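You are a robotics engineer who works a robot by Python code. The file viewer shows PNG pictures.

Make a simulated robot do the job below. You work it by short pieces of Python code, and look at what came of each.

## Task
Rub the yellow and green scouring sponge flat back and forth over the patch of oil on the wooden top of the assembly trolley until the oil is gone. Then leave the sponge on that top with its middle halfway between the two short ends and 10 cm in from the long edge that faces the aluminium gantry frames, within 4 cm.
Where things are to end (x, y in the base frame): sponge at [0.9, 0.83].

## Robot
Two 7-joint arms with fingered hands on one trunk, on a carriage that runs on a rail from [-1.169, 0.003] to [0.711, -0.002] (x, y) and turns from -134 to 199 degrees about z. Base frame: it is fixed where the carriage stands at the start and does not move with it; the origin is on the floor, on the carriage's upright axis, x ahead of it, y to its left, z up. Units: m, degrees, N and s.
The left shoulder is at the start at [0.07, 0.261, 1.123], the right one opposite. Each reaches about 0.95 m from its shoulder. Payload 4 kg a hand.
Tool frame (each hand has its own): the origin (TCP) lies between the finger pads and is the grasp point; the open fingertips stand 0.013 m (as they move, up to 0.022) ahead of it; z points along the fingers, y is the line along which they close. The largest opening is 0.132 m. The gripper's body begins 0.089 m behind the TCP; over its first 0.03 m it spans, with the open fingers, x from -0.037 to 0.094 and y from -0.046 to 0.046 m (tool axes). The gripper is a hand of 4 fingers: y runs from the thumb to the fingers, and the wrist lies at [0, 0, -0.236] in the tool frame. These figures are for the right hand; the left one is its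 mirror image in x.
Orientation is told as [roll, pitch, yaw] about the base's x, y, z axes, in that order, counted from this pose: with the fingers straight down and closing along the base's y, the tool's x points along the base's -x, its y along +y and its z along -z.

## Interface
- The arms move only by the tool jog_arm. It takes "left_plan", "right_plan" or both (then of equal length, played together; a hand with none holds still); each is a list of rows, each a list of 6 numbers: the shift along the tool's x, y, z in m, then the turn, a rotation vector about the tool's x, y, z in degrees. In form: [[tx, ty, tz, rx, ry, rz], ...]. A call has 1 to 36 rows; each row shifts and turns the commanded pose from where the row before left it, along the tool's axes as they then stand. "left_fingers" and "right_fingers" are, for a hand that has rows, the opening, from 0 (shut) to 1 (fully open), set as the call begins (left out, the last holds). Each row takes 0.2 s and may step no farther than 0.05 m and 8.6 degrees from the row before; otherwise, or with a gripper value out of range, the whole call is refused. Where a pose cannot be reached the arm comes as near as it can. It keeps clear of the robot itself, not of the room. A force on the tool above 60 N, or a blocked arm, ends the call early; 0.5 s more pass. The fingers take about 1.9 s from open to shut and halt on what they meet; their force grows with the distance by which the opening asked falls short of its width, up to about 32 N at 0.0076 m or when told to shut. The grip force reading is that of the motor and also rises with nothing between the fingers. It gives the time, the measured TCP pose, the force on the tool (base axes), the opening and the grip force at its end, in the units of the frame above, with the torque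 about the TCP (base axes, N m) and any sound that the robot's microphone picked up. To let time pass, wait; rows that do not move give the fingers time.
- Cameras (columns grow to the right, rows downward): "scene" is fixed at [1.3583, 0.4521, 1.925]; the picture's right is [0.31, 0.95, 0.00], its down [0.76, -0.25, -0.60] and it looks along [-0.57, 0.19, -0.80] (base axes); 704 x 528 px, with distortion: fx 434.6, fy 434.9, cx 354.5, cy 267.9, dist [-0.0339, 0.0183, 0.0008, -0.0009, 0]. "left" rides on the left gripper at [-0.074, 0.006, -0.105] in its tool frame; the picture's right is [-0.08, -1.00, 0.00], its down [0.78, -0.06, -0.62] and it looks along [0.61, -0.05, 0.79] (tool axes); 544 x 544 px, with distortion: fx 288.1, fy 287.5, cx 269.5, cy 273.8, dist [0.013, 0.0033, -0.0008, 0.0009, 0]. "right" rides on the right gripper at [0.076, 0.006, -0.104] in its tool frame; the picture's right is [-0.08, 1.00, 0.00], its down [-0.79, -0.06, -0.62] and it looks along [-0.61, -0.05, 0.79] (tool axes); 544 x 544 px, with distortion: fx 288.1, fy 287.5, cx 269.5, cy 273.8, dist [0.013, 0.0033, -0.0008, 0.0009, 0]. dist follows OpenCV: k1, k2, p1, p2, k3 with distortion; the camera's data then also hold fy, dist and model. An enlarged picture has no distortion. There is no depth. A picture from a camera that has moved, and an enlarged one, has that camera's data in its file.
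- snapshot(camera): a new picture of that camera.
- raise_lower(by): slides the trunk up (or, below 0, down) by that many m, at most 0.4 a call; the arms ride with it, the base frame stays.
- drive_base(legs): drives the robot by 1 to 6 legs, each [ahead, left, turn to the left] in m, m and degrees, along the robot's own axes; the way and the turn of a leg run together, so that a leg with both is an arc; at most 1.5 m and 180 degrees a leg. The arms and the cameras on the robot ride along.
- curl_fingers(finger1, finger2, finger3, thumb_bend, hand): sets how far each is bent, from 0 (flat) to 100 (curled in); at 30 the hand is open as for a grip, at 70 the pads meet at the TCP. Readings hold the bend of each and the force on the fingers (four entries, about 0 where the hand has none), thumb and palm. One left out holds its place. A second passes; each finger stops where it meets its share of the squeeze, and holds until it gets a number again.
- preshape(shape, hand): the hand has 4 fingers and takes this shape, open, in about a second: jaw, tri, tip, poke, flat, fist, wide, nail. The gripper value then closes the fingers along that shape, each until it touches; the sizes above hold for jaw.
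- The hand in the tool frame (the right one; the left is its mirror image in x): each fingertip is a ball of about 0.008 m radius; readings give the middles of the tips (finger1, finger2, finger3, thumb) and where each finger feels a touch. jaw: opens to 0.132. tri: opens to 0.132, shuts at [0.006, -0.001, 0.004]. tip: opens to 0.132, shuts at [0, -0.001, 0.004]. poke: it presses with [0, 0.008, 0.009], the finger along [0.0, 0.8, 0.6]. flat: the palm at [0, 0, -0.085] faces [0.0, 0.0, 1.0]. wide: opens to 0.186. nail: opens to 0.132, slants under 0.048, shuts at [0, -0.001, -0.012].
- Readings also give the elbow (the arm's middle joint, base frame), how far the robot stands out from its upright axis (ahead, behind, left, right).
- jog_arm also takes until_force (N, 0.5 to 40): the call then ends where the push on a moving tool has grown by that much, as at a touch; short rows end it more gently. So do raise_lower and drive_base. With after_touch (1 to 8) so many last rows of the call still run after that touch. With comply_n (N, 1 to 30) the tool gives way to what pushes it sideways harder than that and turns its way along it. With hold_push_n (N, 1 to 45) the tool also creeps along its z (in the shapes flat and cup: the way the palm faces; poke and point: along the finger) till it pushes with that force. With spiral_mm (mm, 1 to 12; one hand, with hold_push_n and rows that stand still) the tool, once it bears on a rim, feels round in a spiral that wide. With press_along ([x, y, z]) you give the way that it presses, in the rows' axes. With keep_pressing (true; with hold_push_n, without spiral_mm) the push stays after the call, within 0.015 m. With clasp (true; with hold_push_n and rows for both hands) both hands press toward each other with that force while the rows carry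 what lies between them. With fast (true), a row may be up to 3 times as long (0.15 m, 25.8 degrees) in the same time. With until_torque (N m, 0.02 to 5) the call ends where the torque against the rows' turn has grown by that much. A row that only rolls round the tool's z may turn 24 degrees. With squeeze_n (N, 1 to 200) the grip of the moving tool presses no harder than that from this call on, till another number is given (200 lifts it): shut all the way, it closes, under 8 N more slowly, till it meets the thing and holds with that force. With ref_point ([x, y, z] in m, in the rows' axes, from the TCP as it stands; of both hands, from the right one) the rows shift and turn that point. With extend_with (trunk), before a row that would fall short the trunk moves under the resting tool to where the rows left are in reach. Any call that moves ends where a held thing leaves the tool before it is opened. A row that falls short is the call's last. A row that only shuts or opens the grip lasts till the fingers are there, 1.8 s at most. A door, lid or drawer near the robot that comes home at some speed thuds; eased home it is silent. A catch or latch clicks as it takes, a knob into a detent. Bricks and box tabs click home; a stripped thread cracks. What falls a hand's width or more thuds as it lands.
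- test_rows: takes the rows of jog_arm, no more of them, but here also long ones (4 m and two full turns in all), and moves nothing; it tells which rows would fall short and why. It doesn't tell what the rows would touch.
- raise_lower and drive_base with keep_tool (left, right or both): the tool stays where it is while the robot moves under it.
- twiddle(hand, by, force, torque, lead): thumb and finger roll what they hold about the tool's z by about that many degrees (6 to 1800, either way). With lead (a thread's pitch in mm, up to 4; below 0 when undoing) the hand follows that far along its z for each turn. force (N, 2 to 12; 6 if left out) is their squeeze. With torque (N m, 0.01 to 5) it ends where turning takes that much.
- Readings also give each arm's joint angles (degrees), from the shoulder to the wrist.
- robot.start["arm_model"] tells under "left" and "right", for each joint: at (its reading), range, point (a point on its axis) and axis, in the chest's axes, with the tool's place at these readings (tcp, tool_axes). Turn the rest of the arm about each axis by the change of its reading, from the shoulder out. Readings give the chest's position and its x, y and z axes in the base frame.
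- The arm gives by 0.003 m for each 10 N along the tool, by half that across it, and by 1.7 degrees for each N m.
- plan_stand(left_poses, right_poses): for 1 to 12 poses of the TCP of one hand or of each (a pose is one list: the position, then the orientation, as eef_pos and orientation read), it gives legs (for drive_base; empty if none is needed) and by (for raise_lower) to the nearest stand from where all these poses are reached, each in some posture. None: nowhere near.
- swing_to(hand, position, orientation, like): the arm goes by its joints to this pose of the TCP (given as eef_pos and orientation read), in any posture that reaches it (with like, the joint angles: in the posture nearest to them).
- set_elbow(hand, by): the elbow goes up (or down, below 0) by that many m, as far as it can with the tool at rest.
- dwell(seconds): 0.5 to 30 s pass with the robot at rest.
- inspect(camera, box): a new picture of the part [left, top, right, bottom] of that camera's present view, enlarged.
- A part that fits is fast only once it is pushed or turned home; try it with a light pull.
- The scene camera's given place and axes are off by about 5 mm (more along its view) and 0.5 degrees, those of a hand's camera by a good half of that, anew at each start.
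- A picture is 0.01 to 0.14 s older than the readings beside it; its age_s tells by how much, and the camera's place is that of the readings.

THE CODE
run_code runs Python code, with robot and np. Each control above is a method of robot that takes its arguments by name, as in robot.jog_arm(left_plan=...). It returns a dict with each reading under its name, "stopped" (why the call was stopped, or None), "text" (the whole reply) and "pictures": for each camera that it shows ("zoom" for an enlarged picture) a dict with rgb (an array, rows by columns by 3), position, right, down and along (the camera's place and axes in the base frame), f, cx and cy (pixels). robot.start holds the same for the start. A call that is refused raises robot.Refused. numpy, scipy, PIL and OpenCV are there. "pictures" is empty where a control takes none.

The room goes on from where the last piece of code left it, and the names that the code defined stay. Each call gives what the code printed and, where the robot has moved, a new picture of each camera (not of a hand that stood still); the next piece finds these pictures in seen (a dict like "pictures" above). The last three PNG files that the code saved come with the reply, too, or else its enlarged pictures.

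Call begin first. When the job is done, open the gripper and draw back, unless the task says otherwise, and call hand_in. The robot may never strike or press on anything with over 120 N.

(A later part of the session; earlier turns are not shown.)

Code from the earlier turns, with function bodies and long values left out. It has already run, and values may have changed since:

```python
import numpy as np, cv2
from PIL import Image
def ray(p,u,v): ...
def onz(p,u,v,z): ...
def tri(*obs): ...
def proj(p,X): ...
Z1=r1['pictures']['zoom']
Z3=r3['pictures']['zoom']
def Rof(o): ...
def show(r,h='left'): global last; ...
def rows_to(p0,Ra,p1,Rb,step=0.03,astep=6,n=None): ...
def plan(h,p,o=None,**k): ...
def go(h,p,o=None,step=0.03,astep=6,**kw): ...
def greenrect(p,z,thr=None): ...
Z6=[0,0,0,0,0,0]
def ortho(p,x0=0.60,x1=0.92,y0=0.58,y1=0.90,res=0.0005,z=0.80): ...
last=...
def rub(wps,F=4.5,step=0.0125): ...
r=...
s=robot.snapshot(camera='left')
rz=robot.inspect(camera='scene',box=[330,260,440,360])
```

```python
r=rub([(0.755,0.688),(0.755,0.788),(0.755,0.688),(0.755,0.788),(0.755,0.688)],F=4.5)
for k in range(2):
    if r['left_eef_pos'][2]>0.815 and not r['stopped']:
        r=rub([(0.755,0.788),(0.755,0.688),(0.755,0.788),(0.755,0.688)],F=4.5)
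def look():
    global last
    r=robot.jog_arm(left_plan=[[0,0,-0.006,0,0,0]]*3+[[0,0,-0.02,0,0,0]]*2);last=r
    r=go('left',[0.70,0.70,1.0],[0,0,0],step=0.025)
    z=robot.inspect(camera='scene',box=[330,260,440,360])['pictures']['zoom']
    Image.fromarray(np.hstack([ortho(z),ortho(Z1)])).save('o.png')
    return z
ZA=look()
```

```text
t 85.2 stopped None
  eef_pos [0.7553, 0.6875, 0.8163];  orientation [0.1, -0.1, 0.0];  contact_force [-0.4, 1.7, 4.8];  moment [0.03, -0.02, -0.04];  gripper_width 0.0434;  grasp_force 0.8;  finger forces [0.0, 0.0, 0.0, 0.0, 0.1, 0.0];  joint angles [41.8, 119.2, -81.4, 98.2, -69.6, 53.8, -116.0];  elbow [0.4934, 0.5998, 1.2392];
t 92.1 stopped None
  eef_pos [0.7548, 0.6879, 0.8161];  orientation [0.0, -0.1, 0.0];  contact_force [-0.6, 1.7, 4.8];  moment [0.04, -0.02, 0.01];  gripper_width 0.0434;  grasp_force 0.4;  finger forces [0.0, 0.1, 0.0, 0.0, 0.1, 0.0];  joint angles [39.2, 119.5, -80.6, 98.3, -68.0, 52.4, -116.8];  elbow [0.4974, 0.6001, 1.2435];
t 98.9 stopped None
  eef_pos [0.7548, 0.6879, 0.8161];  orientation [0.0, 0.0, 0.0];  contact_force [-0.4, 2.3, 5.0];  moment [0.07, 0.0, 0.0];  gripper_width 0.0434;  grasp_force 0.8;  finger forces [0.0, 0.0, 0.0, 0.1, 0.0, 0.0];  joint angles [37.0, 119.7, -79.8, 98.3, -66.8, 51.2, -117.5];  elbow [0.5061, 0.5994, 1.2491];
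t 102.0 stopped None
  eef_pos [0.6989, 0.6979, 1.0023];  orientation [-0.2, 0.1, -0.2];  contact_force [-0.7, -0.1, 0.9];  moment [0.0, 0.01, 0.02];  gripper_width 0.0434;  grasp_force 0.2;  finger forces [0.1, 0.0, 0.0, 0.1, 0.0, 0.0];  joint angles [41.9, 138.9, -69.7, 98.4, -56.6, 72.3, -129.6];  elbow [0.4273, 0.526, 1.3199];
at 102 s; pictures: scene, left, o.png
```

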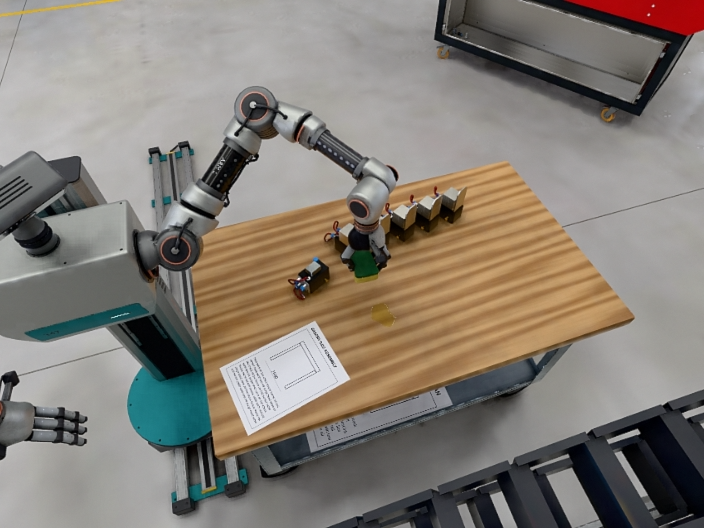

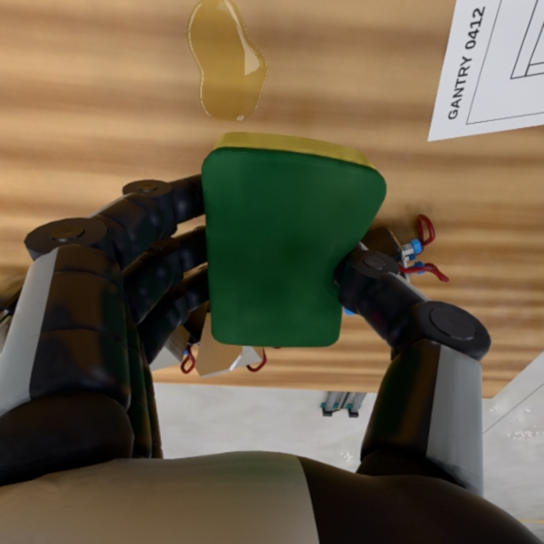

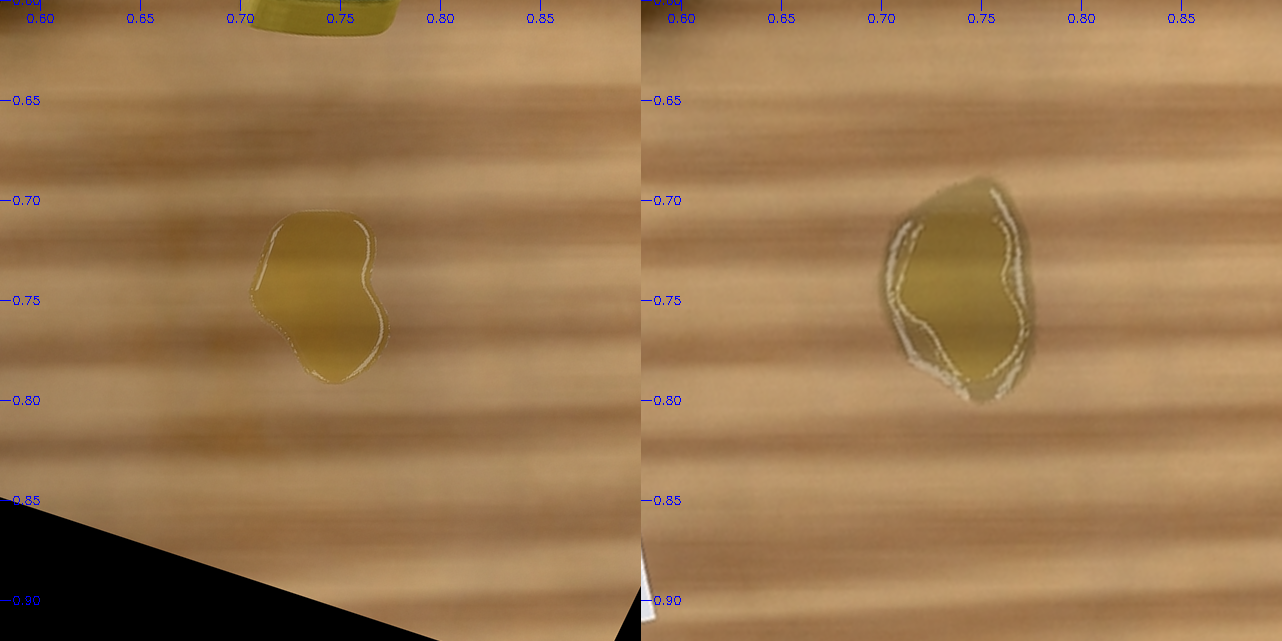

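```python
B1=robot.inspect(camera='scene',box=[340,270,430,360])['pictures']['zoom'];Image.fromarray(B1['rgb']).save('z1.png')
B2=robot.inspect(camera='left',box=[150,0,320,170])['pictures']['zoom'];Image.fromarray(B2['rgb']).save('z2.png')
B3=robot.inspect(camera='scene',box=[320,215,410,305])['pictures']['zoom'];Image.fromarray(B3['rgb']).save('z3.png')
```

```text
at 102 s; pictures: z1.png, z2.png, z3.png
```

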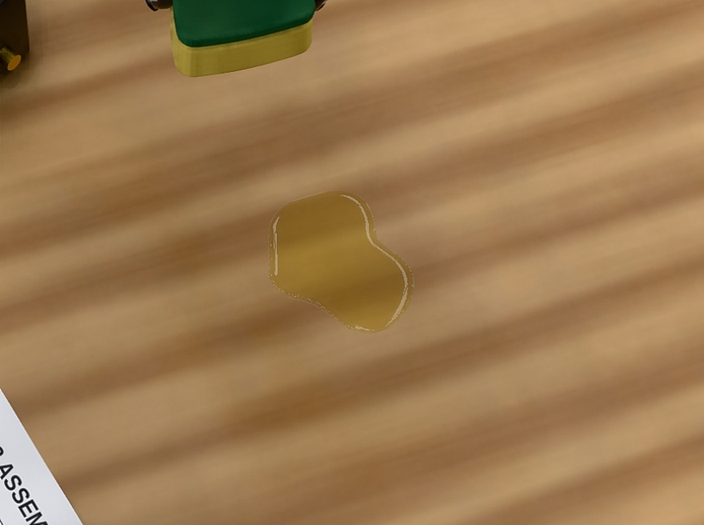

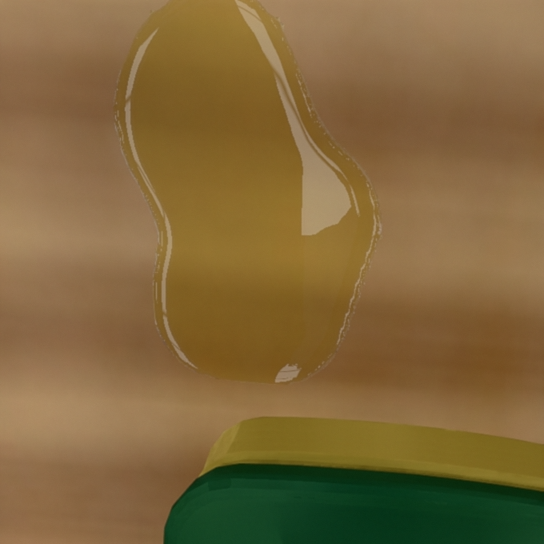

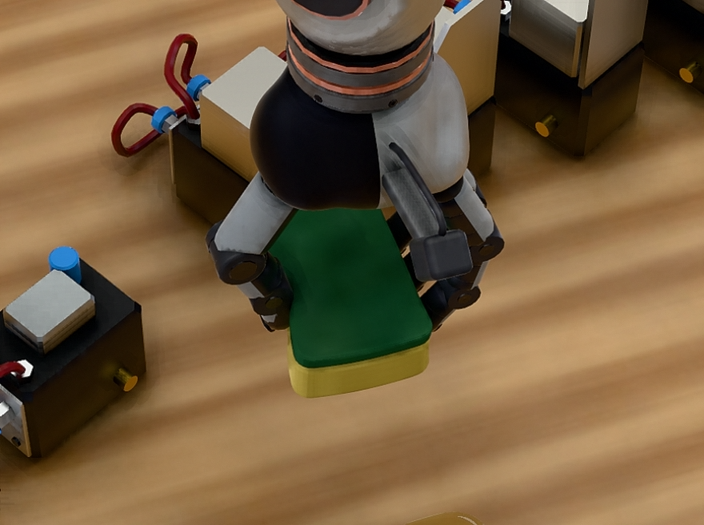

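```python
r=go('left',[0.755,0.74,0.90],[0,0,0],step=0.02)
r=robot.dwell(seconds=0.5);last=r
r=go('left',[0.755,0.74,0.828],[0,0,0],step=0.012)
r=robot.jog_arm(left_plan=[[0,0,0.0015,0,0,0]]*8,until_force=1.5);show(r)
r=robot.jog_arm(left_plan=[Z6]*5,left_fingers=0.62);show(r)
r=robot.dwell(seconds=0.8);last=r
dz=0.8265-r['left_eef_pos'][2]
r=robot.jog_arm(left_plan=[[0,0,-dz/2,0,0,0]]*2+[Z6]*3);show(r)
print(greenrect(r['pictures']['left'],0.831))
```

```text
t 103.9 stopped None
  eef_pos [0.755, 0.7427, 0.8986];  orientation [0.1, 0.0, 0.0];  contact_force [0.7, -0.1, -0.3];  moment [0.03, 0.01, 0.01];  gripper_width 0.0434;  grasp_force 0.2;  finger forces [0.1, 0.0, 0.0, 0.0, 0.0, 0.1];  joint angles [38.6, 123.2, -73.3, 88.8, -61.0, 63.9, -127.2];  elbow [0.4903, 0.587, 1.2638];
t 105.9 stopped None
  eef_pos [0.7538, 0.7409, 0.827];  orientation [0.2, 0.0, 0.0];  contact_force [0.4, 0.2, -0.4];  moment [0.01, 0.0, 0.03];  gripper_width 0.0434;  grasp_force 0.5;  finger forces [0.1, 0.0, 0.0, 0.0, 0.0, 0.1];  joint angles [39.0, 118.1, -80.6, 88.4, -62.6, 55.6, -126.4];  elbow [0.5047, 0.6046, 1.2398];
t 107.9 stopped stopped in row 7 (left hand): the force on the tool changed by as much as was asked; the commanded pose now lies on the row's line, as far along as the tool got
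  eef_pos [0.7534, 0.7404, 0.8202];  orientation [0.2, 0.0, 0.0];  contact_force [-0.4, 0.2, 1.1];  moment [0.0, 0.01, 0.0];  gripper_width 0.0434;  grasp_force 0.3;  finger forces [0.0, 0.0, 0.0, 0.0, 0.0, 0.0];  joint angles [38.9, 117.4, -81.2, 88.1, -62.7, 54.8, -126.3];  elbow [0.5077, 0.6046, 1.2345];
t 109.7 stopped None
  eef_pos [0.7534, 0.7405, 0.82];  orientation [0.2, 0.0, 0.0];  contact_force [0.3, 0.0, 0.1];  moment [-0.03, 0.0, 0.0];  gripper_width 0.0823;  grasp_force 0.0;  finger forces [0.1, 0.1, 0.1, 0.0, 0.0, 0.0];  joint angles [38.9, 117.3, -81.2, 88.1, -62.7, 54.8, -126.3];  elbow [0.5077, 0.6046, 1.2345];
t 111.6 stopped None
  eef_pos [0.754, 0.7412, 0.8268];  orientation [0.2, 0.0, 0.0];  contact_force [1.1, -0.1, -0.7];  moment [0.01, 0.01, 0.02];  gripper_width 0.0823;  grasp_force 0.1;  finger forces [0.0, 0.1, 0.1, 0.1, 0.0, 0.0];  joint angles [38.8, 117.9, -80.5, 88.3, -62.6, 55.5, -126.4];  elbow [0.5073, 0.6041, 1.2388];
Traceback (most recent call last):
  File "code23", line 10, in <module>
    print(greenrect(r['pictures']['left'],0.831))
                    ~~~~~~~~~~~~~^^^^^^^^
KeyError: 'left'
at 112 s; pictures: scene, left
```

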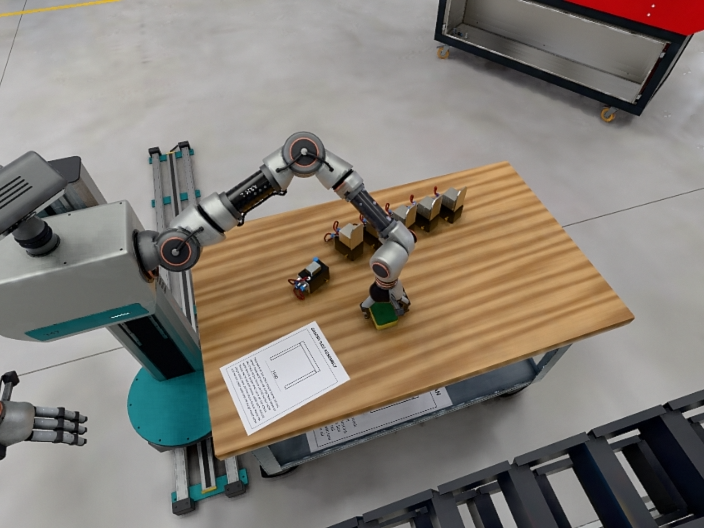

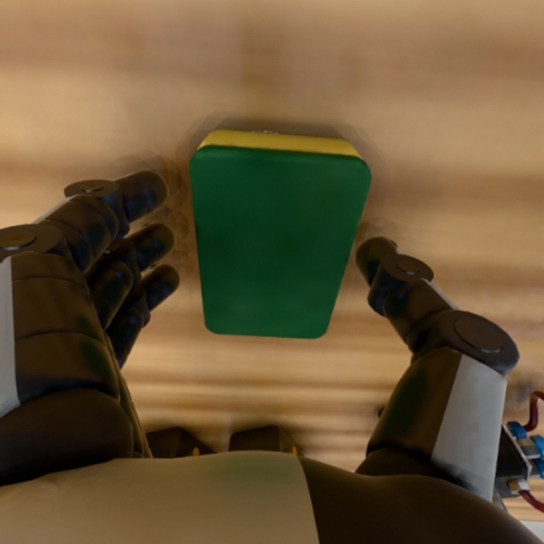

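```python
print(greenrect(seen['left'],0.831))
r=robot.jog_arm(left_plan=[Z6]*5,left_fingers=0.27);show(r);print(r['left_fingertips'])
for i in range(3):
    r=robot.dwell(seconds=1.0);print(r['left_gripper_width'],r['left_grasp_force'],r['left_fingertips'],r['left_mean force'])
last=r
for i in range(9):
    r=robot.jog_arm(left_plan=[[0,0,0.002,0,0,0]]+[Z6]*4)
    last=r
    print(r['left_eef_pos'],r.get('left_mean force'),r['left_moment'],r['left_gripper_width'],r['stopped'])
    if r['left_mean force'][2]>11 or r['left_eef_pos'][2]<0.8185: break
rz=robot.inspect(camera='scene',box=[340,270,430,360]);Image.fromarray(rz['pictures']['zoom']['rgb']).save('z2.png')
```

```text
[754.5 739.   95.4  64.5   0.1]
t 113.5 stopped None
  eef_pos [0.7537, 0.7404, 0.8275];  orientation [0.2, 0.0, 0.0];  contact_force [0.3, 0.0, 1.3];  moment [0.01, -0.02, 0.03];  gripper_width 0.0339;  grasp_force 6.3;  finger forces [0.1, 0.0, 0.1, 0.0, 0.0, 0.1];  joint angles [38.9, 117.9, -80.5, 88.3, -62.6, 55.6, -126.4];  elbow [0.5073, 0.6041, 1.2388];
[[-0.0233, 0.0209, 0.0044], [-0.0003, 0.0199, 0.0034], [0.0234, 0.0207, 0.0041], [-0.0009, -0.0262, 0.0025]]
0.0378 5.6 [[-0.023, 0.0245, 0.0062], [0.0006, 0.0233, 0.006], [0.0234, 0.0244, 0.0061], [-0.0003, -0.0341, 0.004]] [0.14, 0.64, 2.02]
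0.0349 1.2 [[-0.0227, 0.0226, 0.0062], [0.0006, 0.0233, 0.006], [0.0228, 0.0216, 0.0055], [0.0008, -0.0321, 0.0038]] [-0.07, 0.68, 1.8]
0.0341 2.3 [[-0.0234, 0.0224, 0.0068], [-0.0008, 0.022, 0.0051], [0.0232, 0.0219, 0.005], [0.0008, -0.0321, 0.0038]] [0.04, 0.6, 1.75]
[0.7529, 0.7405, 0.8267] [0.05, 0.48, 2.24] [-0.03, 0.03, -0.02] 0.0379 None
[0.7538, 0.7394, 0.825] [-0.05, 0.83, 3.24] [-0.04, 0.04, 0.01] 0.0337 None
[0.7539, 0.7391, 0.8231] [0.08, 1.0, 4.99] [-0.02, -0.03, 0.01] 0.0354 None
[0.7552, 0.7409, 0.8225] [-0.3, 1.0, 5.93] [-0.04, 0.02, 0.01] 0.0354 None
[0.7545, 0.7404, 0.8213] [-0.38, 0.94, 7.17] [-0.03, -0.01, -0.02] 0.036 None
[0.755, 0.7416, 0.8199] [-0.44, 0.62, 8.32] [-0.06, 0.0, -0.02] 0.0361 None
[0.755, 0.7394, 0.8177] [-0.71, 0.76, 9.84] [-0.04, 0.04, -0.01] 0.0369 None
at 126 s; pictures: scene, left, z2.png
```

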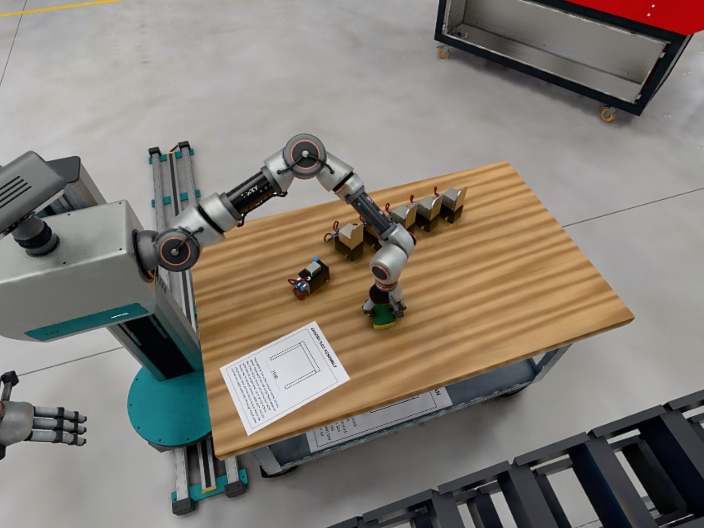

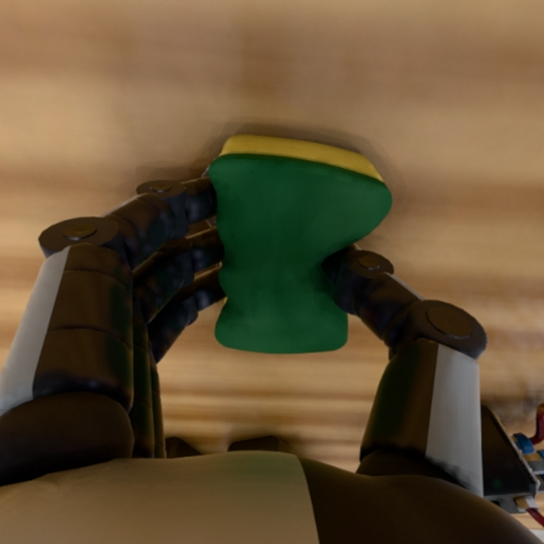

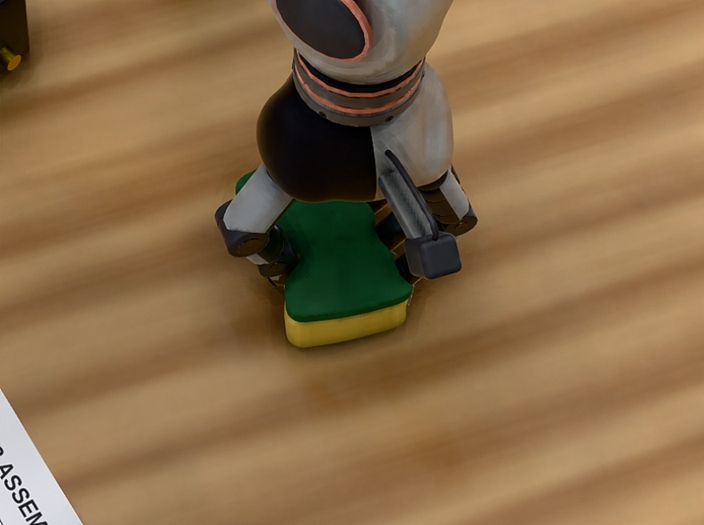

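```python
r=rub([(0.755,0.79),(0.755,0.69),(0.755,0.79),(0.755,0.69),(0.755,0.79),(0.755,0.68)],F=9,step=0.018)
rz=robot.inspect(camera='scene',box=[340,270,430,360]);Image.fromarray(rz['pictures']['zoom']['rgb']).save('z2.png')
```

```text
t 133.5 stopped None
  eef_pos [0.7554, 0.682, 0.8163];  orientation [0.6, -0.1, 0.0];  contact_force [-0.3, 3.1, 8.4];  moment [0.02, 0.01, 0.0];  gripper_width 0.0342;  grasp_force 5.7;  finger forces [0.0, 0.0, 0.0, 0.0, 0.1, 0.0];  joint angles [34.2, 120.4, -78.6, 99.9, -66.2, 49.0, -116.5];  elbow [0.5069, 0.5964, 1.2602];
at 134 s; pictures: scene, left, z2.png
```

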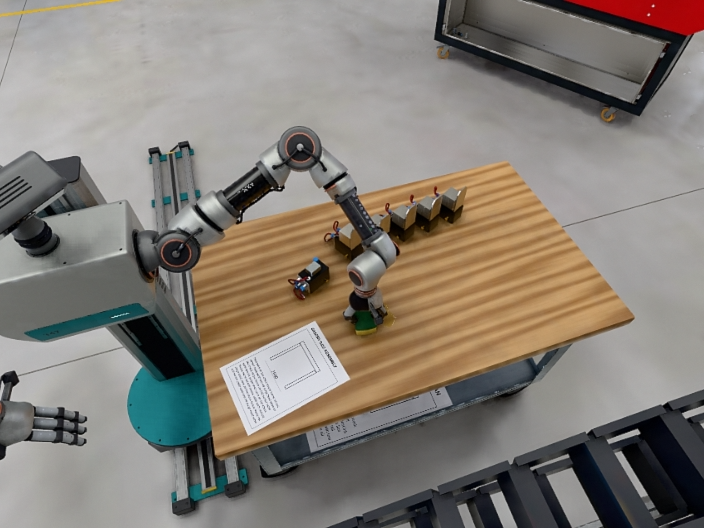

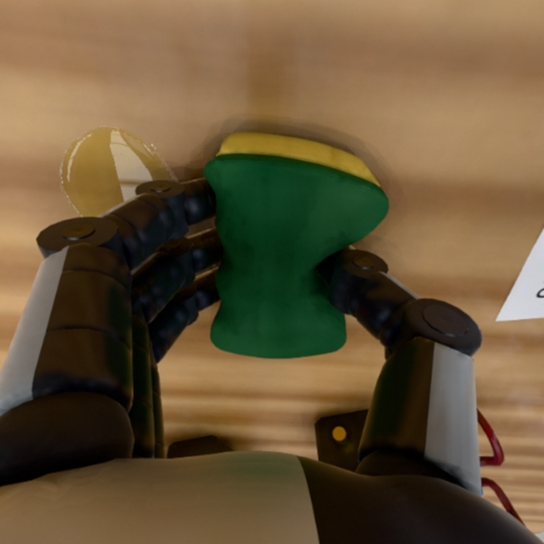

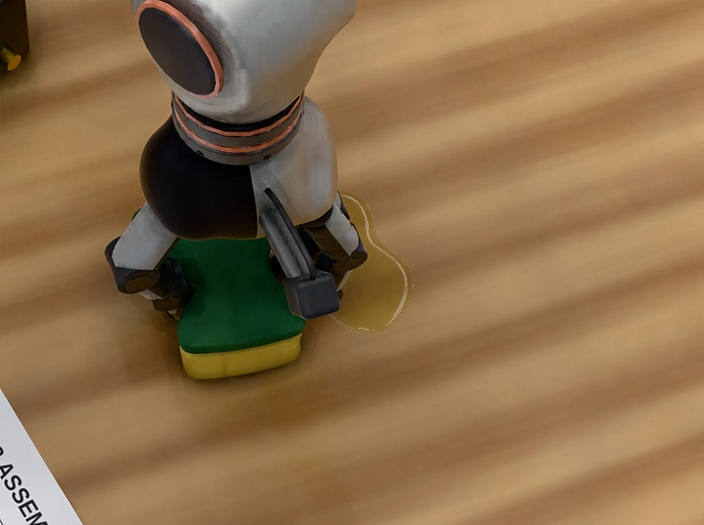

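```python
def tint(p):
    o=ortho(p).astype(float)
    def m(x,y,h=6):
        i=int((x-0.6)/0.0005);j=int((y-0.58)/0.0005);return o[i-h:i+h,j-h:j+h].reshape(-1,3).mean(0)
    return [np.round(m(x,y)/m(x,0.80),3) for x,y in [(0.772,0.755),(0.755,0.752)]]
print('start',tint(Z3));print('base',tint(B1));print('now',tint(rz['pictures']['zoom']))
for k in range(3):
    if last['left_eef_pos'][2]<0.815: break
    r=rub([(0.755,0.79),(0.755,0.69),(0.755,0.79),(0.755,0.69),(0.755,0.79),(0.755,0.68)],F=8,step=0.0185)
    rz=robot.inspect(camera='scene',box=[340,270,430,360]);print(tint(rz['pictures']['zoom']))
Image.fromarray(rz['pictures']['zoom']['rgb']).save('z2.png')
```

```text
start [array([0.802, 0.834, 0.57 ]), array([0.812, 0.834, 0.578])]
base [array([0.85 , 0.828, 0.458]), array([0.878, 0.854, 0.494])]
now [array([0.809, 0.779, 0.431]), array([0.689, 0.661, 0.378])]
t 141.2 stopped None
  eef_pos [0.7548, 0.6811, 0.8161];  orientation [0.5, -0.1, 0.0];  contact_force [-0.3, 3.2, 7.3];  moment [0.06, -0.02, 0.01];  gripper_width 0.0365;  grasp_force 3.9;  finger forces [0.1, 0.0, 0.1, 0.1, 0.0, 0.1];  joint angles [32.2, 120.9, -78.1, 100.5, -65.2, 47.7, -116.8];  elbow [0.5125, 0.5923, 1.2618];
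[array([0.802, 0.778, 0.433]), array([0.746, 0.719, 0.41 ])]
t 148.9 stopped None
  eef_pos [0.7548, 0.6776, 0.8156];  orientation [0.6, -0.2, 0.0];  contact_force [0.6, 3.0, 7.8];  moment [0.05, 0.01, 0.02];  gripper_width 0.0348;  grasp_force 1.8;  finger forces [0.0, 0.0, 0.1, 0.0, 0.1, 0.0];  joint angles [30.8, 121.0, -77.6, 100.7, -64.4, 46.8, -117.1];  elbow [0.5129, 0.5966, 1.2641];
[array([0.798, 0.77 , 0.418]), array([0.748, 0.723, 0.417])]
t 156.6 stopped None
  eef_pos [0.7543, 0.681, 0.8144];  orientation [0.6, -0.1, 0.0];  contact_force [0.6, 3.9, 9.0];  moment [0.05, 0.0, 0.0];  gripper_width 0.0339;  grasp_force 1.8;  finger forces [0.0, 0.2, 0.0, 0.0, 0.2, 0.1];  joint angles [29.9, 121.1, -77.5, 100.4, -63.5, 46.2, -117.9];  elbow [0.5176, 0.593, 1.2675];
[array([0.812, 0.777, 0.427]), array([0.719, 0.691, 0.391])]
at 157 s; pictures: scene, z2.png
```

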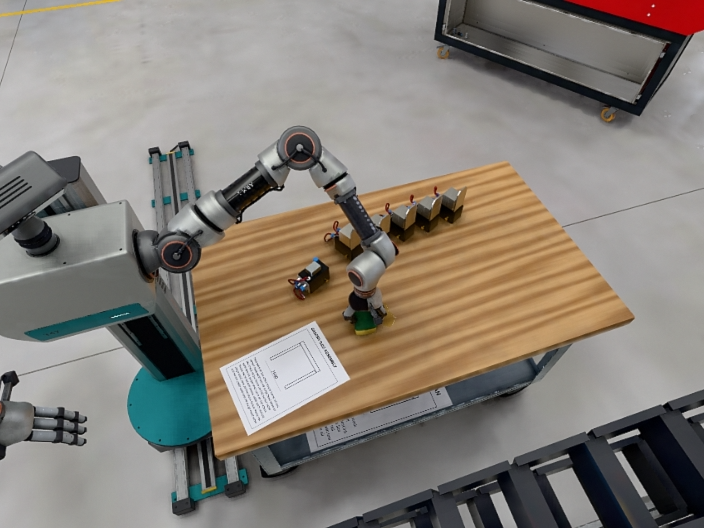

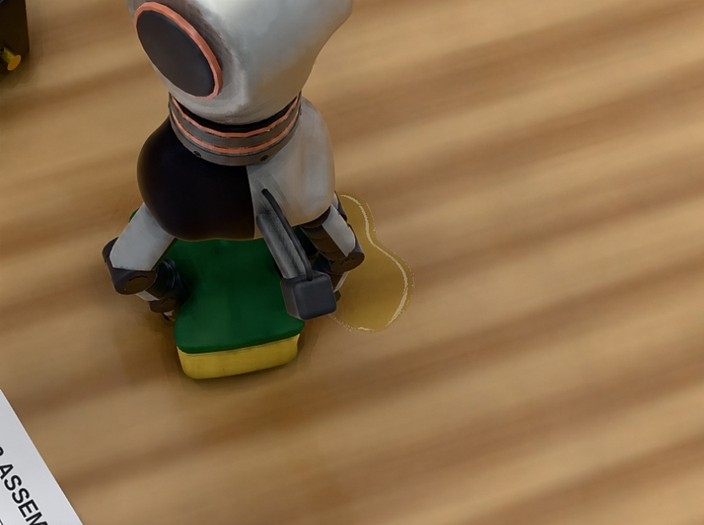

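```python
r=robot.jog_arm(left_plan=[[0,0,-0.004,0,0,0]]*6+[Z6]*2);show(r)
s=robot.snapshot(camera='left')['pictures']['left'];print(greenrect(s,r['left_eef_pos'][2]+0.011))
r=go('left',[0.70,0.70,1.0],[0,0,0],step=0.02)
C1=robot.inspect(camera='scene',box=[340,270,430,360])['pictures']['zoom'];Image.fromarray(np.vstack([C1['rgb'][130:400],B1['rgb'][130:400]])).save('z1.png')
print(tint(C1),tint(B1))
C2=robot.inspect(camera='left',box=[150,0,320,170])['pictures']['zoom'];Image.fromarray(np.hstack([C2['rgb'],B2['rgb']])).save('z2.png')
```

```text
t 158.5 stopped None
  eef_pos [0.7553, 0.6801, 0.8346];  orientation [0.0, 0.0, 0.0];  contact_force [0.6, 0.9, -0.5];  moment [-0.03, -0.02, 0.01];  gripper_width 0.0356;  grasp_force 0.5;  finger forces [0.0, 0.0, 0.0, 0.1, 0.0, 0.1];  joint angles [30.4, 123.1, -75.9, 101.1, -62.2, 48.8, -118.5];  elbow [0.5122, 0.5894, 1.2792];
[759.1 671.2  94.9  59.4   1.6]
t 160.8 stopped None
  eef_pos [0.7004, 0.6996, 1.0007];  orientation [0.1, -0.1, -0.1];  contact_force [0.8, -0.4, 0.4];  moment [0.0, 0.0, -0.01];  gripper_width 0.0359;  grasp_force 1.5;  finger forces [0.0, 0.0, 0.0, 0.0, 0.0, 0.1];  joint angles [38.4, 140.3, -70.3, 98.8, -53.6, 69.3, -131.4];  elbow [0.4377, 0.5213, 1.3359];
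[array([0.87 , 0.848, 0.477]), array([0.89 , 0.862, 0.497])] [array([0.85 , 0.828, 0.458]), array([0.878, 0.854, 0.494])]
at 161 s; pictures: scene, left, z1.png, z2.png
```

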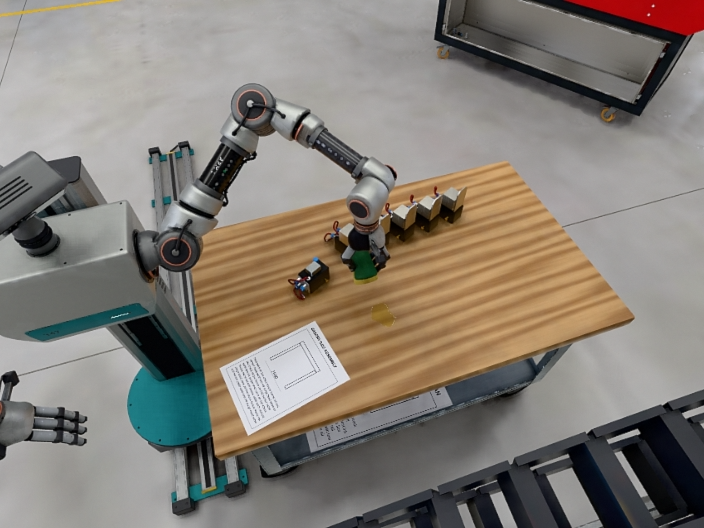

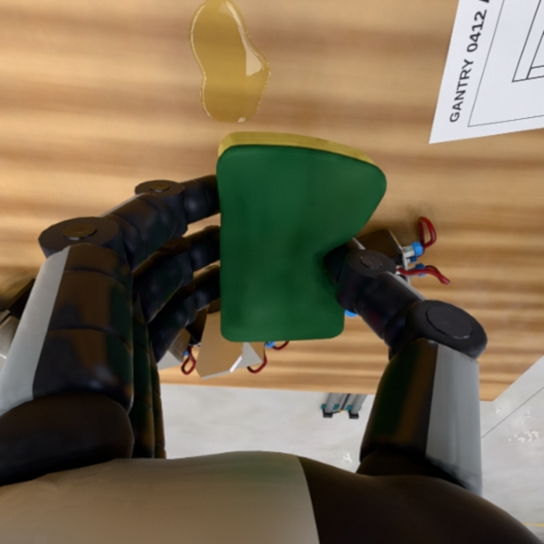

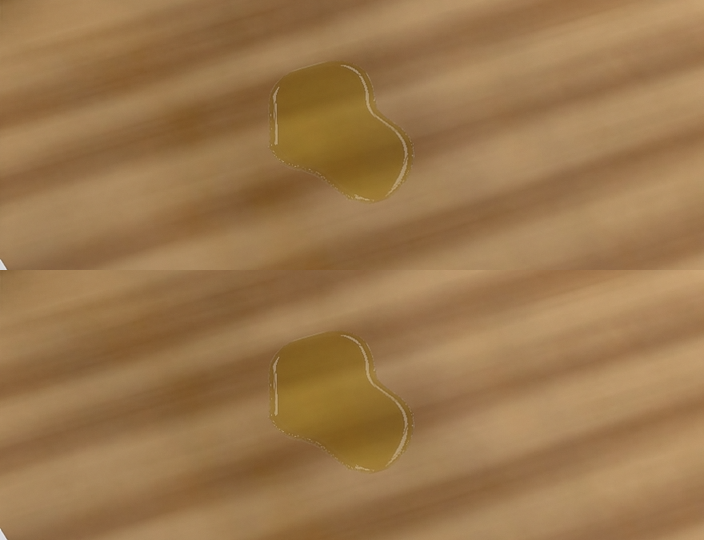

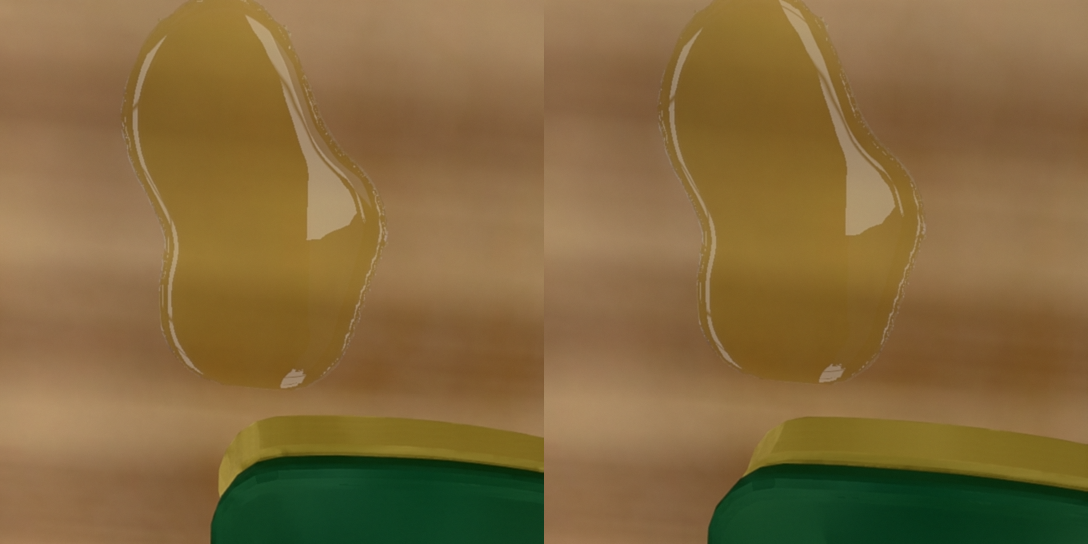

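```python
def setdown(x,y,yaw=0):
    global last
    r=go('left',[x,y,0.89],[0,0,yaw],step=0.02)
    last=robot.dwell(seconds=0.5)
    r=go('left',[x,y,0.835],[0,0,yaw],step=0.012)
    r=robot.jog_arm(left_plan=[[0,0,0.0015,0,0,0]]*13,until_force=1.5);show(r)
def regrip(z=0.8265,w=0.27,sq=None):
    global last
    r=robot.jog_arm(left_plan=[Z6]*5,left_fingers=0.66)
    last=robot.dwell(seconds=0.8)
    s=robot.snapshot(camera='left')['pictures']['left'];g=greenrect(s,0.831);print('sponge',g)
    yaw=g[4] if g[2]>g[3] else g[4]-90
    yaw=(yaw+90)%180-90
    assert abs(yaw)<25
    rows=plan('left',[g[0]/1000,g[1]/1000,z],[0,0,yaw],step=0.005,astep=2)
    last=robot.jog_arm(left_plan=rows+[Z6]*3)
    kw={} if sq is None else {'squeeze_n':sq}
    r=robot.jog_arm(left_plan=[Z6]*5,left_fingers=w,**kw)
    r=robot.dwell(seconds=2.0);show(r);print(r['left_fingertips'])
setdown(0.755,0.745)
regrip(0.8265,0.27)
r=robot.jog_arm(left_plan=[Z6]*10,hold_push_n=7);show(r)
r=rub([(0.85,0.738),(0.665,0.738),(0.85,0.738),(0.665,0.738),(0.85,0.738)],F=7,step=0.03)
rz=robot.inspect(camera='scene',box=[330,260,440,360]);Image.fromarray(rz['pictures']['zoom']['rgb']).save('z2.png')
```

```text
t 162.6 stopped None
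  eef_pos [0.7556, 0.7455, 0.8902];  orientation [-0.1, 0.0, 0.0];  contact_force [-0.1, -0.1, -0.5];  moment [0.02, -0.02, 0.02];  gripper_width 0.0359;  grasp_force 1.4;  finger forces [0.0, 0.1, 0.1, 0.0, 0.0, 0.0];  joint angles [34.4, 123.2, -73.3, 88.2, -57.7, 61.0, -129.0];  elbow [0.5013, 0.5853, 1.2743];
t 164.5 stopped None
  eef_pos [0.7535, 0.7456, 0.8349];  orientation [0.0, 0.0, 0.0];  contact_force [-0.3, 0.3, -1.1];  moment [0.02, -0.02, -0.02];  gripper_width 0.0359;  grasp_force 1.6;  finger forces [0.1, 0.1, 0.0, 0.0, 0.0, 0.0];  joint angles [34.9, 118.9, -78.8, 87.8, -59.2, 54.7, -128.5];  elbow [0.5113, 0.5993, 1.2474];
t 166.7 stopped stopped in row 9 (left hand): the force on the tool changed by as much as was asked; the commanded pose now lies on the row's line, as far along as the tool got
  eef_pos [0.7534, 0.7441, 0.8257];  orientation [0.0, 0.0, 0.0];  contact_force [-0.1, -1.1, 0.9];  moment [-0.05, -0.01, -0.04];  gripper_width 0.0359;  grasp_force 2.2;  finger forces [0.1, 0.1, 0.0, 0.0, 0.1, 0.1];  joint angles [34.9, 118.0, -79.6, 87.6, -59.3, 53.6, -128.4];  elbow [0.5149, 0.6032, 1.2444];
sponge [754.2 741.6  94.7  64.1   0.2]
t 174.2 stopped None
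  eef_pos [0.7541, 0.741, 0.8271];  orientation [0.0, 0.0, 0.0];  contact_force [0.2, 0.5, 2.2];  moment [0.01, 0.0, 0.01];  gripper_width 0.0355;  grasp_force 4.0;  finger forces [0.0, 0.0, 0.0, 0.1, 0.1, 0.0];  joint angles [34.7, 118.2, -79.2, 88.0, -59.5, 53.7, -127.9];  elbow [0.5116, 0.6014, 1.2461];
[[-0.0225, 0.0223, 0.0064], [-0.0001, 0.021, 0.0057], [0.0232, 0.0212, 0.0057], [0.0, -0.0343, 0.0047]]
t 176.7 stopped None
  eef_pos [0.7549, 0.7408, 0.8223];  orientation [0.0, -0.1, 0.0];  contact_force [0.7, 0.8, 6.3];  moment [-0.04, -0.04, 0.01];  gripper_width 0.0346;  grasp_force 2.7;  finger forces [0.0, 0.0, 0.1, 0.0, 0.1, 0.0];  joint angles [34.7, 117.8, -79.7, 87.9, -59.5, 53.1, -127.9];  elbow [0.5167, 0.603, 1.242];
t 183.6 stopped None
  eef_pos [0.8485, 0.7403, 0.8193];  orientation [-0.1, 0.1, 0.0];  contact_force [-2.5, 0.3, 6.5];  moment [-0.08, -0.02, -0.03];  gripper_width 0.0359;  grasp_force 2.4;  finger forces [0.0, 0.1, 0.0, 0.0, 0.1, 0.1];  joint angles [24.8, 106.7, -59.8, 78.4, -65.5, 61.7, -119.8];  elbow [0.574, 0.6236, 1.1983];
at 184 s; pictures: scene, left, z2.png
```

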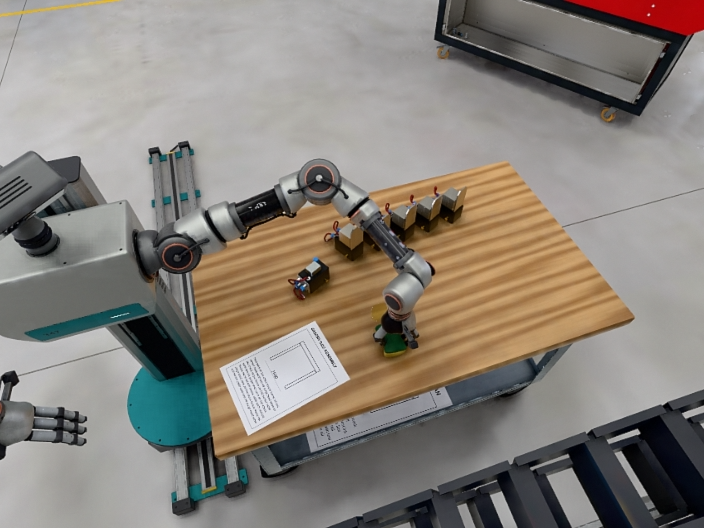

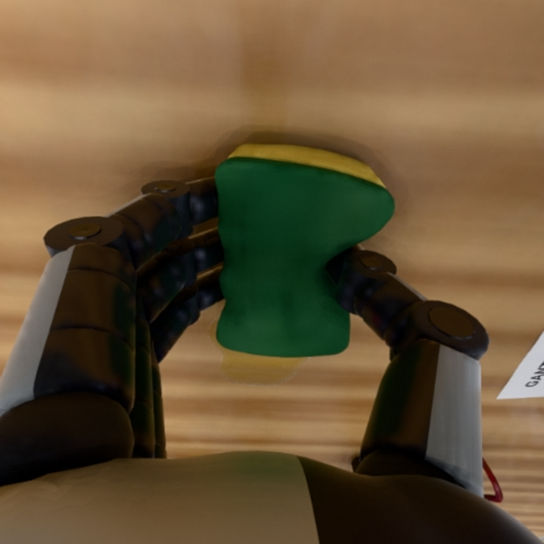

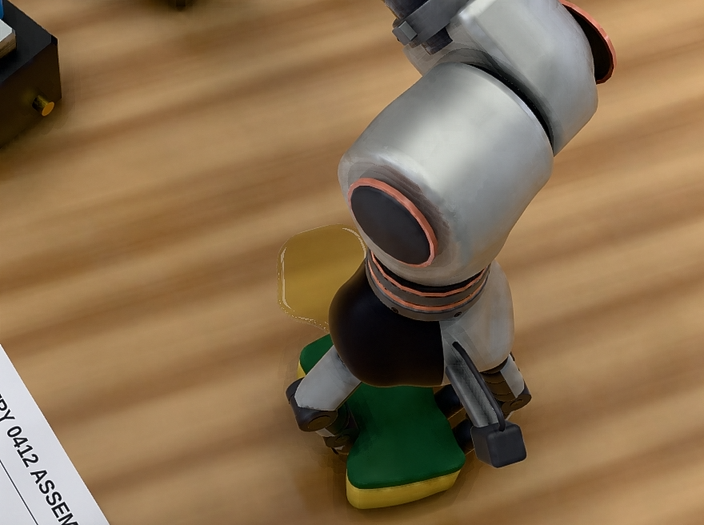

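```python
for y in (0.72,0.76,0.738,0.725,0.752,0.738):
    if last['left_eef_pos'][2]<0.8155 or last['stopped']: break
    r=rub([(0.85,y),(0.67,y),(0.85,y),(0.67,y),(0.85,y)],F=7,step=0.026)
rz=robot.inspect(camera='scene',box=[330,260,440,360]);Image.fromarray(rz['pictures']['zoom']['rgb']).save('z2.png')
```

```text
t 189.9 stopped None
  eef_pos [0.8507, 0.7203, 0.8181];  orientation [-0.1, 0.1, 0.0];  contact_force [-3.4, 0.1, 7.1];  moment [-0.04, 0.01, -0.02];  gripper_width 0.0363;  grasp_force 3.8;  finger forces [0.1, 0.0, 0.1, 0.1, 0.1, 0.1];  joint angles [22.5, 108.2, -58.5, 82.7, -65.6, 59.6, -116.6];  elbow [0.5775, 0.6201, 1.2107];
t 196.4 stopped None
  eef_pos [0.8498, 0.7597, 0.8183];  orientation [-0.1, 0.1, 0.0];  contact_force [-2.1, 0.4, 5.8];  moment [-0.03, 0.0, -0.01];  gripper_width 0.0356;  grasp_force 2.1;  finger forces [0.0, 0.0, 0.0, 0.1, 0.0, 0.0];  joint angles [20.9, 105.9, -57.6, 74.0, -62.8, 61.8, -123.7];  elbow [0.5826, 0.6246, 1.1996];
t 202.8 stopped None
  eef_pos [0.8505, 0.7371, 0.817];  orientation [0.0, 0.1, 0.0];  contact_force [-2.7, -0.2, 6.8];  moment [-0.03, 0.02, 0.02];  gripper_width 0.0353;  grasp_force 1.2;  finger forces [0.0, 0.1, 0.0, 0.0, 0.1, 0.0];  joint angles [19.9, 107.6, -57.4, 79.0, -63.2, 59.7, -120.2];  elbow [0.5795, 0.6205, 1.2054];
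t 209.1 stopped None
  eef_pos [0.8481, 0.7246, 0.8169];  orientation [-0.1, 0.1, 0.0];  contact_force [-2.6, 0.3, 6.9];  moment [-0.04, 0.01, -0.05];  gripper_width 0.0349;  grasp_force 1.8;  finger forces [0.0, 0.0, 0.1, 0.0, 0.0, 0.0];  joint angles [19.4, 108.6, -57.4, 81.7, -63.4, 58.5, -118.2];  elbow [0.5793, 0.6198, 1.2125];
t 215.4 stopped None
  eef_pos [0.8522, 0.7526, 0.8163];  orientation [-0.1, 0.1, 0.0];  contact_force [-3.1, -0.2, 6.4];  moment [-0.05, -0.03, 0.0];  gripper_width 0.0366;  grasp_force 3.5;  finger forces [0.0, 0.0, 0.1, 0.1, 0.1, 0.0];  joint angles [18.8, 106.6, -56.6, 75.5, -62.1, 60.6, -122.9];  elbow [0.5824, 0.6221, 1.2012];
t 221.7 stopped None
  eef_pos [0.8489, 0.7378, 0.8168];  orientation [0.0, 0.1, 0.0];  contact_force [-2.7, 0.1, 6.2];  moment [-0.04, -0.02, -0.05];  gripper_width 0.0364;  grasp_force 3.4;  finger forces [0.1, 0.1, 0.0, 0.0, 0.1, 0.0];  joint angles [18.8, 108.0, -57.3, 79.1, -62.3, 59.0, -120.7];  elbow [0.5808, 0.6239, 1.2134];
at 222 s; pictures: scene, z2.png
```

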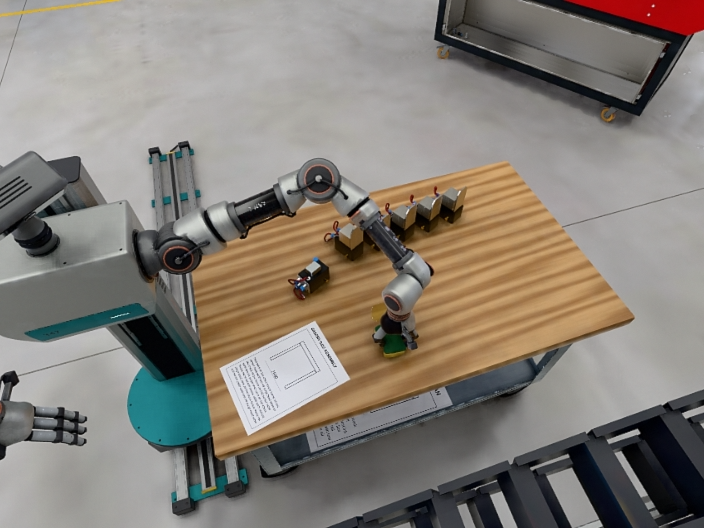

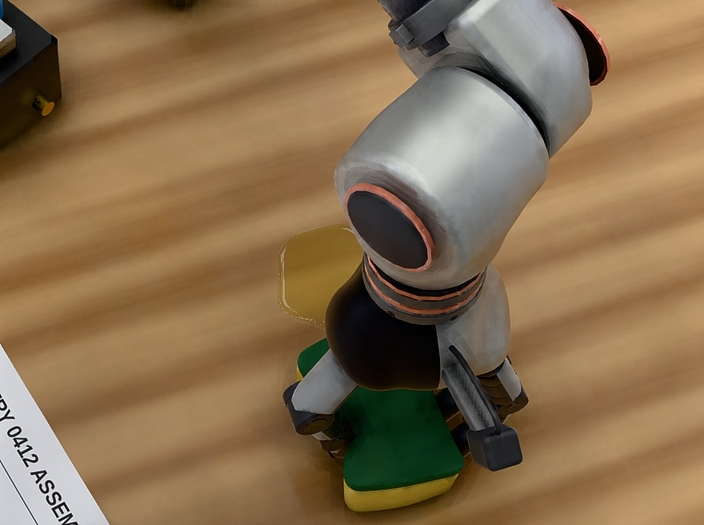

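```python
r=rub([(0.755,0.738)],F=4,step=0.012)
r=robot.jog_arm(left_plan=[[0,0,-0.002,0,0,0]]*3+[Z6]*2);show(r)
r=robot.jog_arm(left_plan=[Z6]*5,left_fingers=0.66)
last=robot.dwell(seconds=0.8)
r=robot.jog_arm(left_plan=[[0,0,-0.008,0,0,0]]*5+[Z6]*3);show(r)
s=robot.snapshot(camera='left')['pictures']['left'];g=greenrect(s,0.831);print('sponge',g)
r=robot.jog_arm(left_plan=[Z6]*5,left_fingers=0.17);last=r;print(r['left_fingertips'])
yaw=g[4] if g[2]>g[3] else g[4]-90
yaw=(yaw+90)%180-90
last=robot.jog_arm(left_plan=plan('left',[g[0]/1000,g[1]/1000,0.848],[0,0,yaw],step=0.006,astep=2)+[Z6]*3);show(last)
for i in range(12):
    r=robot.jog_arm(left_plan=[[0,0,0.003,0,0,0]]+[Z6]*3)
    last=r
    print(r['left_eef_pos'],r.get('left_mean force'),r['left_moment'],r['left_gripper_width'],r['stopped'])
    if r['left_mean force'][2]>18 or r['left_eef_pos'][2]<0.823: break
rz=robot.inspect(camera='scene',box=[340,270,430,360]);Image.fromarray(rz['pictures']['zoom']['rgb']).save('z2.png')
```

```text
t 223.8 stopped None
  eef_pos [0.7583, 0.7384, 0.8178];  orientation [0.0, -0.2, 0.2];  contact_force [2.2, -0.3, 4.6];  moment [-0.05, 0.02, 0.02];  gripper_width 0.0364;  grasp_force 2.7;  finger forces [0.0, 0.0, 0.1, 0.0, 0.0, 0.0];  joint angles [27.4, 118.6, -77.5, 89.2, -54.7, 48.8, -129.5];  elbow [0.5302, 0.5992, 1.2588];
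t 224.8 stopped None
  eef_pos [0.7566, 0.737, 0.823];  orientation [0.0, 0.0, 0.1];  contact_force [0.8, 1.0, 1.3];  moment [-0.06, -0.01, -0.01];  gripper_width 0.0363;  grasp_force 2.1;  finger forces [0.1, 0.1, 0.0, 0.0, 0.1, 0.1];  joint angles [27.4, 119.0, -77.3, 89.4, -54.7, 49.3, -129.6];  elbow [0.5297, 0.6007, 1.2594];
t 229.1 stopped None
  eef_pos [0.7575, 0.7386, 0.8614];  orientation [0.0, 0.0, 0.1];  contact_force [0.0, -0.3, -1.1];  moment [0.02, -0.02, -0.03];  gripper_width 0.0882;  grasp_force 0.0;  finger forces [0.2, 0.0, 0.0, 0.0, 0.0, 0.1];  joint angles [27.8, 122.7, -74.5, 90.3, -53.8, 53.4, -130.1];  elbow [0.5188, 0.5884, 1.2794];
sponge [757.6 734.4  64.6  94.7  89.9]
[[-0.023, 0.0193, 0.0054], [0.0005, 0.0192, 0.0053], [0.0226, 0.0194, 0.0058], [0.0, -0.021, 0.0036]]
t 232.8 stopped None
  eef_pos [0.7569, 0.7336, 0.8481];  orientation [0.0, 0.0, 0.1];  contact_force [-0.2, 0.6, -0.6];  moment [0.03, 0.05, -0.01];  gripper_width 0.0218;  grasp_force 0.0;  finger forces [0.1, 0.0, 0.0, 0.0, 0.0, 0.0];  joint angles [27.6, 121.8, -75.3, 90.9, -54.4, 51.8, -129.2];  elbow [0.5227, 0.5917, 1.2759];
[0.7566, 0.7327, 0.8461] [0.19, 0.02, 0.19] [0.02, 0.02, 0.01] 0.0218 None
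[0.7577, 0.7328, 0.8442] [0.35, 0.05, 2.9] [-0.02, 0.0, 0.01] 0.0227 None
[0.757, 0.7332, 0.8419] [0.13, 0.54, 4.27] [0.02, 0.0, -0.03] 0.0221 None
[0.7561, 0.7338, 0.8396] [0.35, 0.19, 7.0] [0.04, 0.03, -0.02] 0.0252 None
[0.7561, 0.7345, 0.8388] [-0.28, 0.96, 8.24] [0.04, -0.03, -0.01] 0.0195 None
[0.7575, 0.7343, 0.8365] [0.97, 1.23, 11.45] [0.07, 0.02, 0.01] 0.0189 None
[0.7569, 0.7349, 0.8342] [0.68, 1.44, 13.8] [0.06, 0.0, 0.0] 0.0189 None
[0.7567, 0.7333, 0.833] [0.65, 2.03, 16.32] [0.12, 0.02, -0.01] 0.0189 None
[0.7573, 0.734, 0.8304] [0.38, 1.94, 18.34] [0.14, 0.0, -0.01] 0.0184 None
at 242 s; pictures: scene, left, z2.png
```

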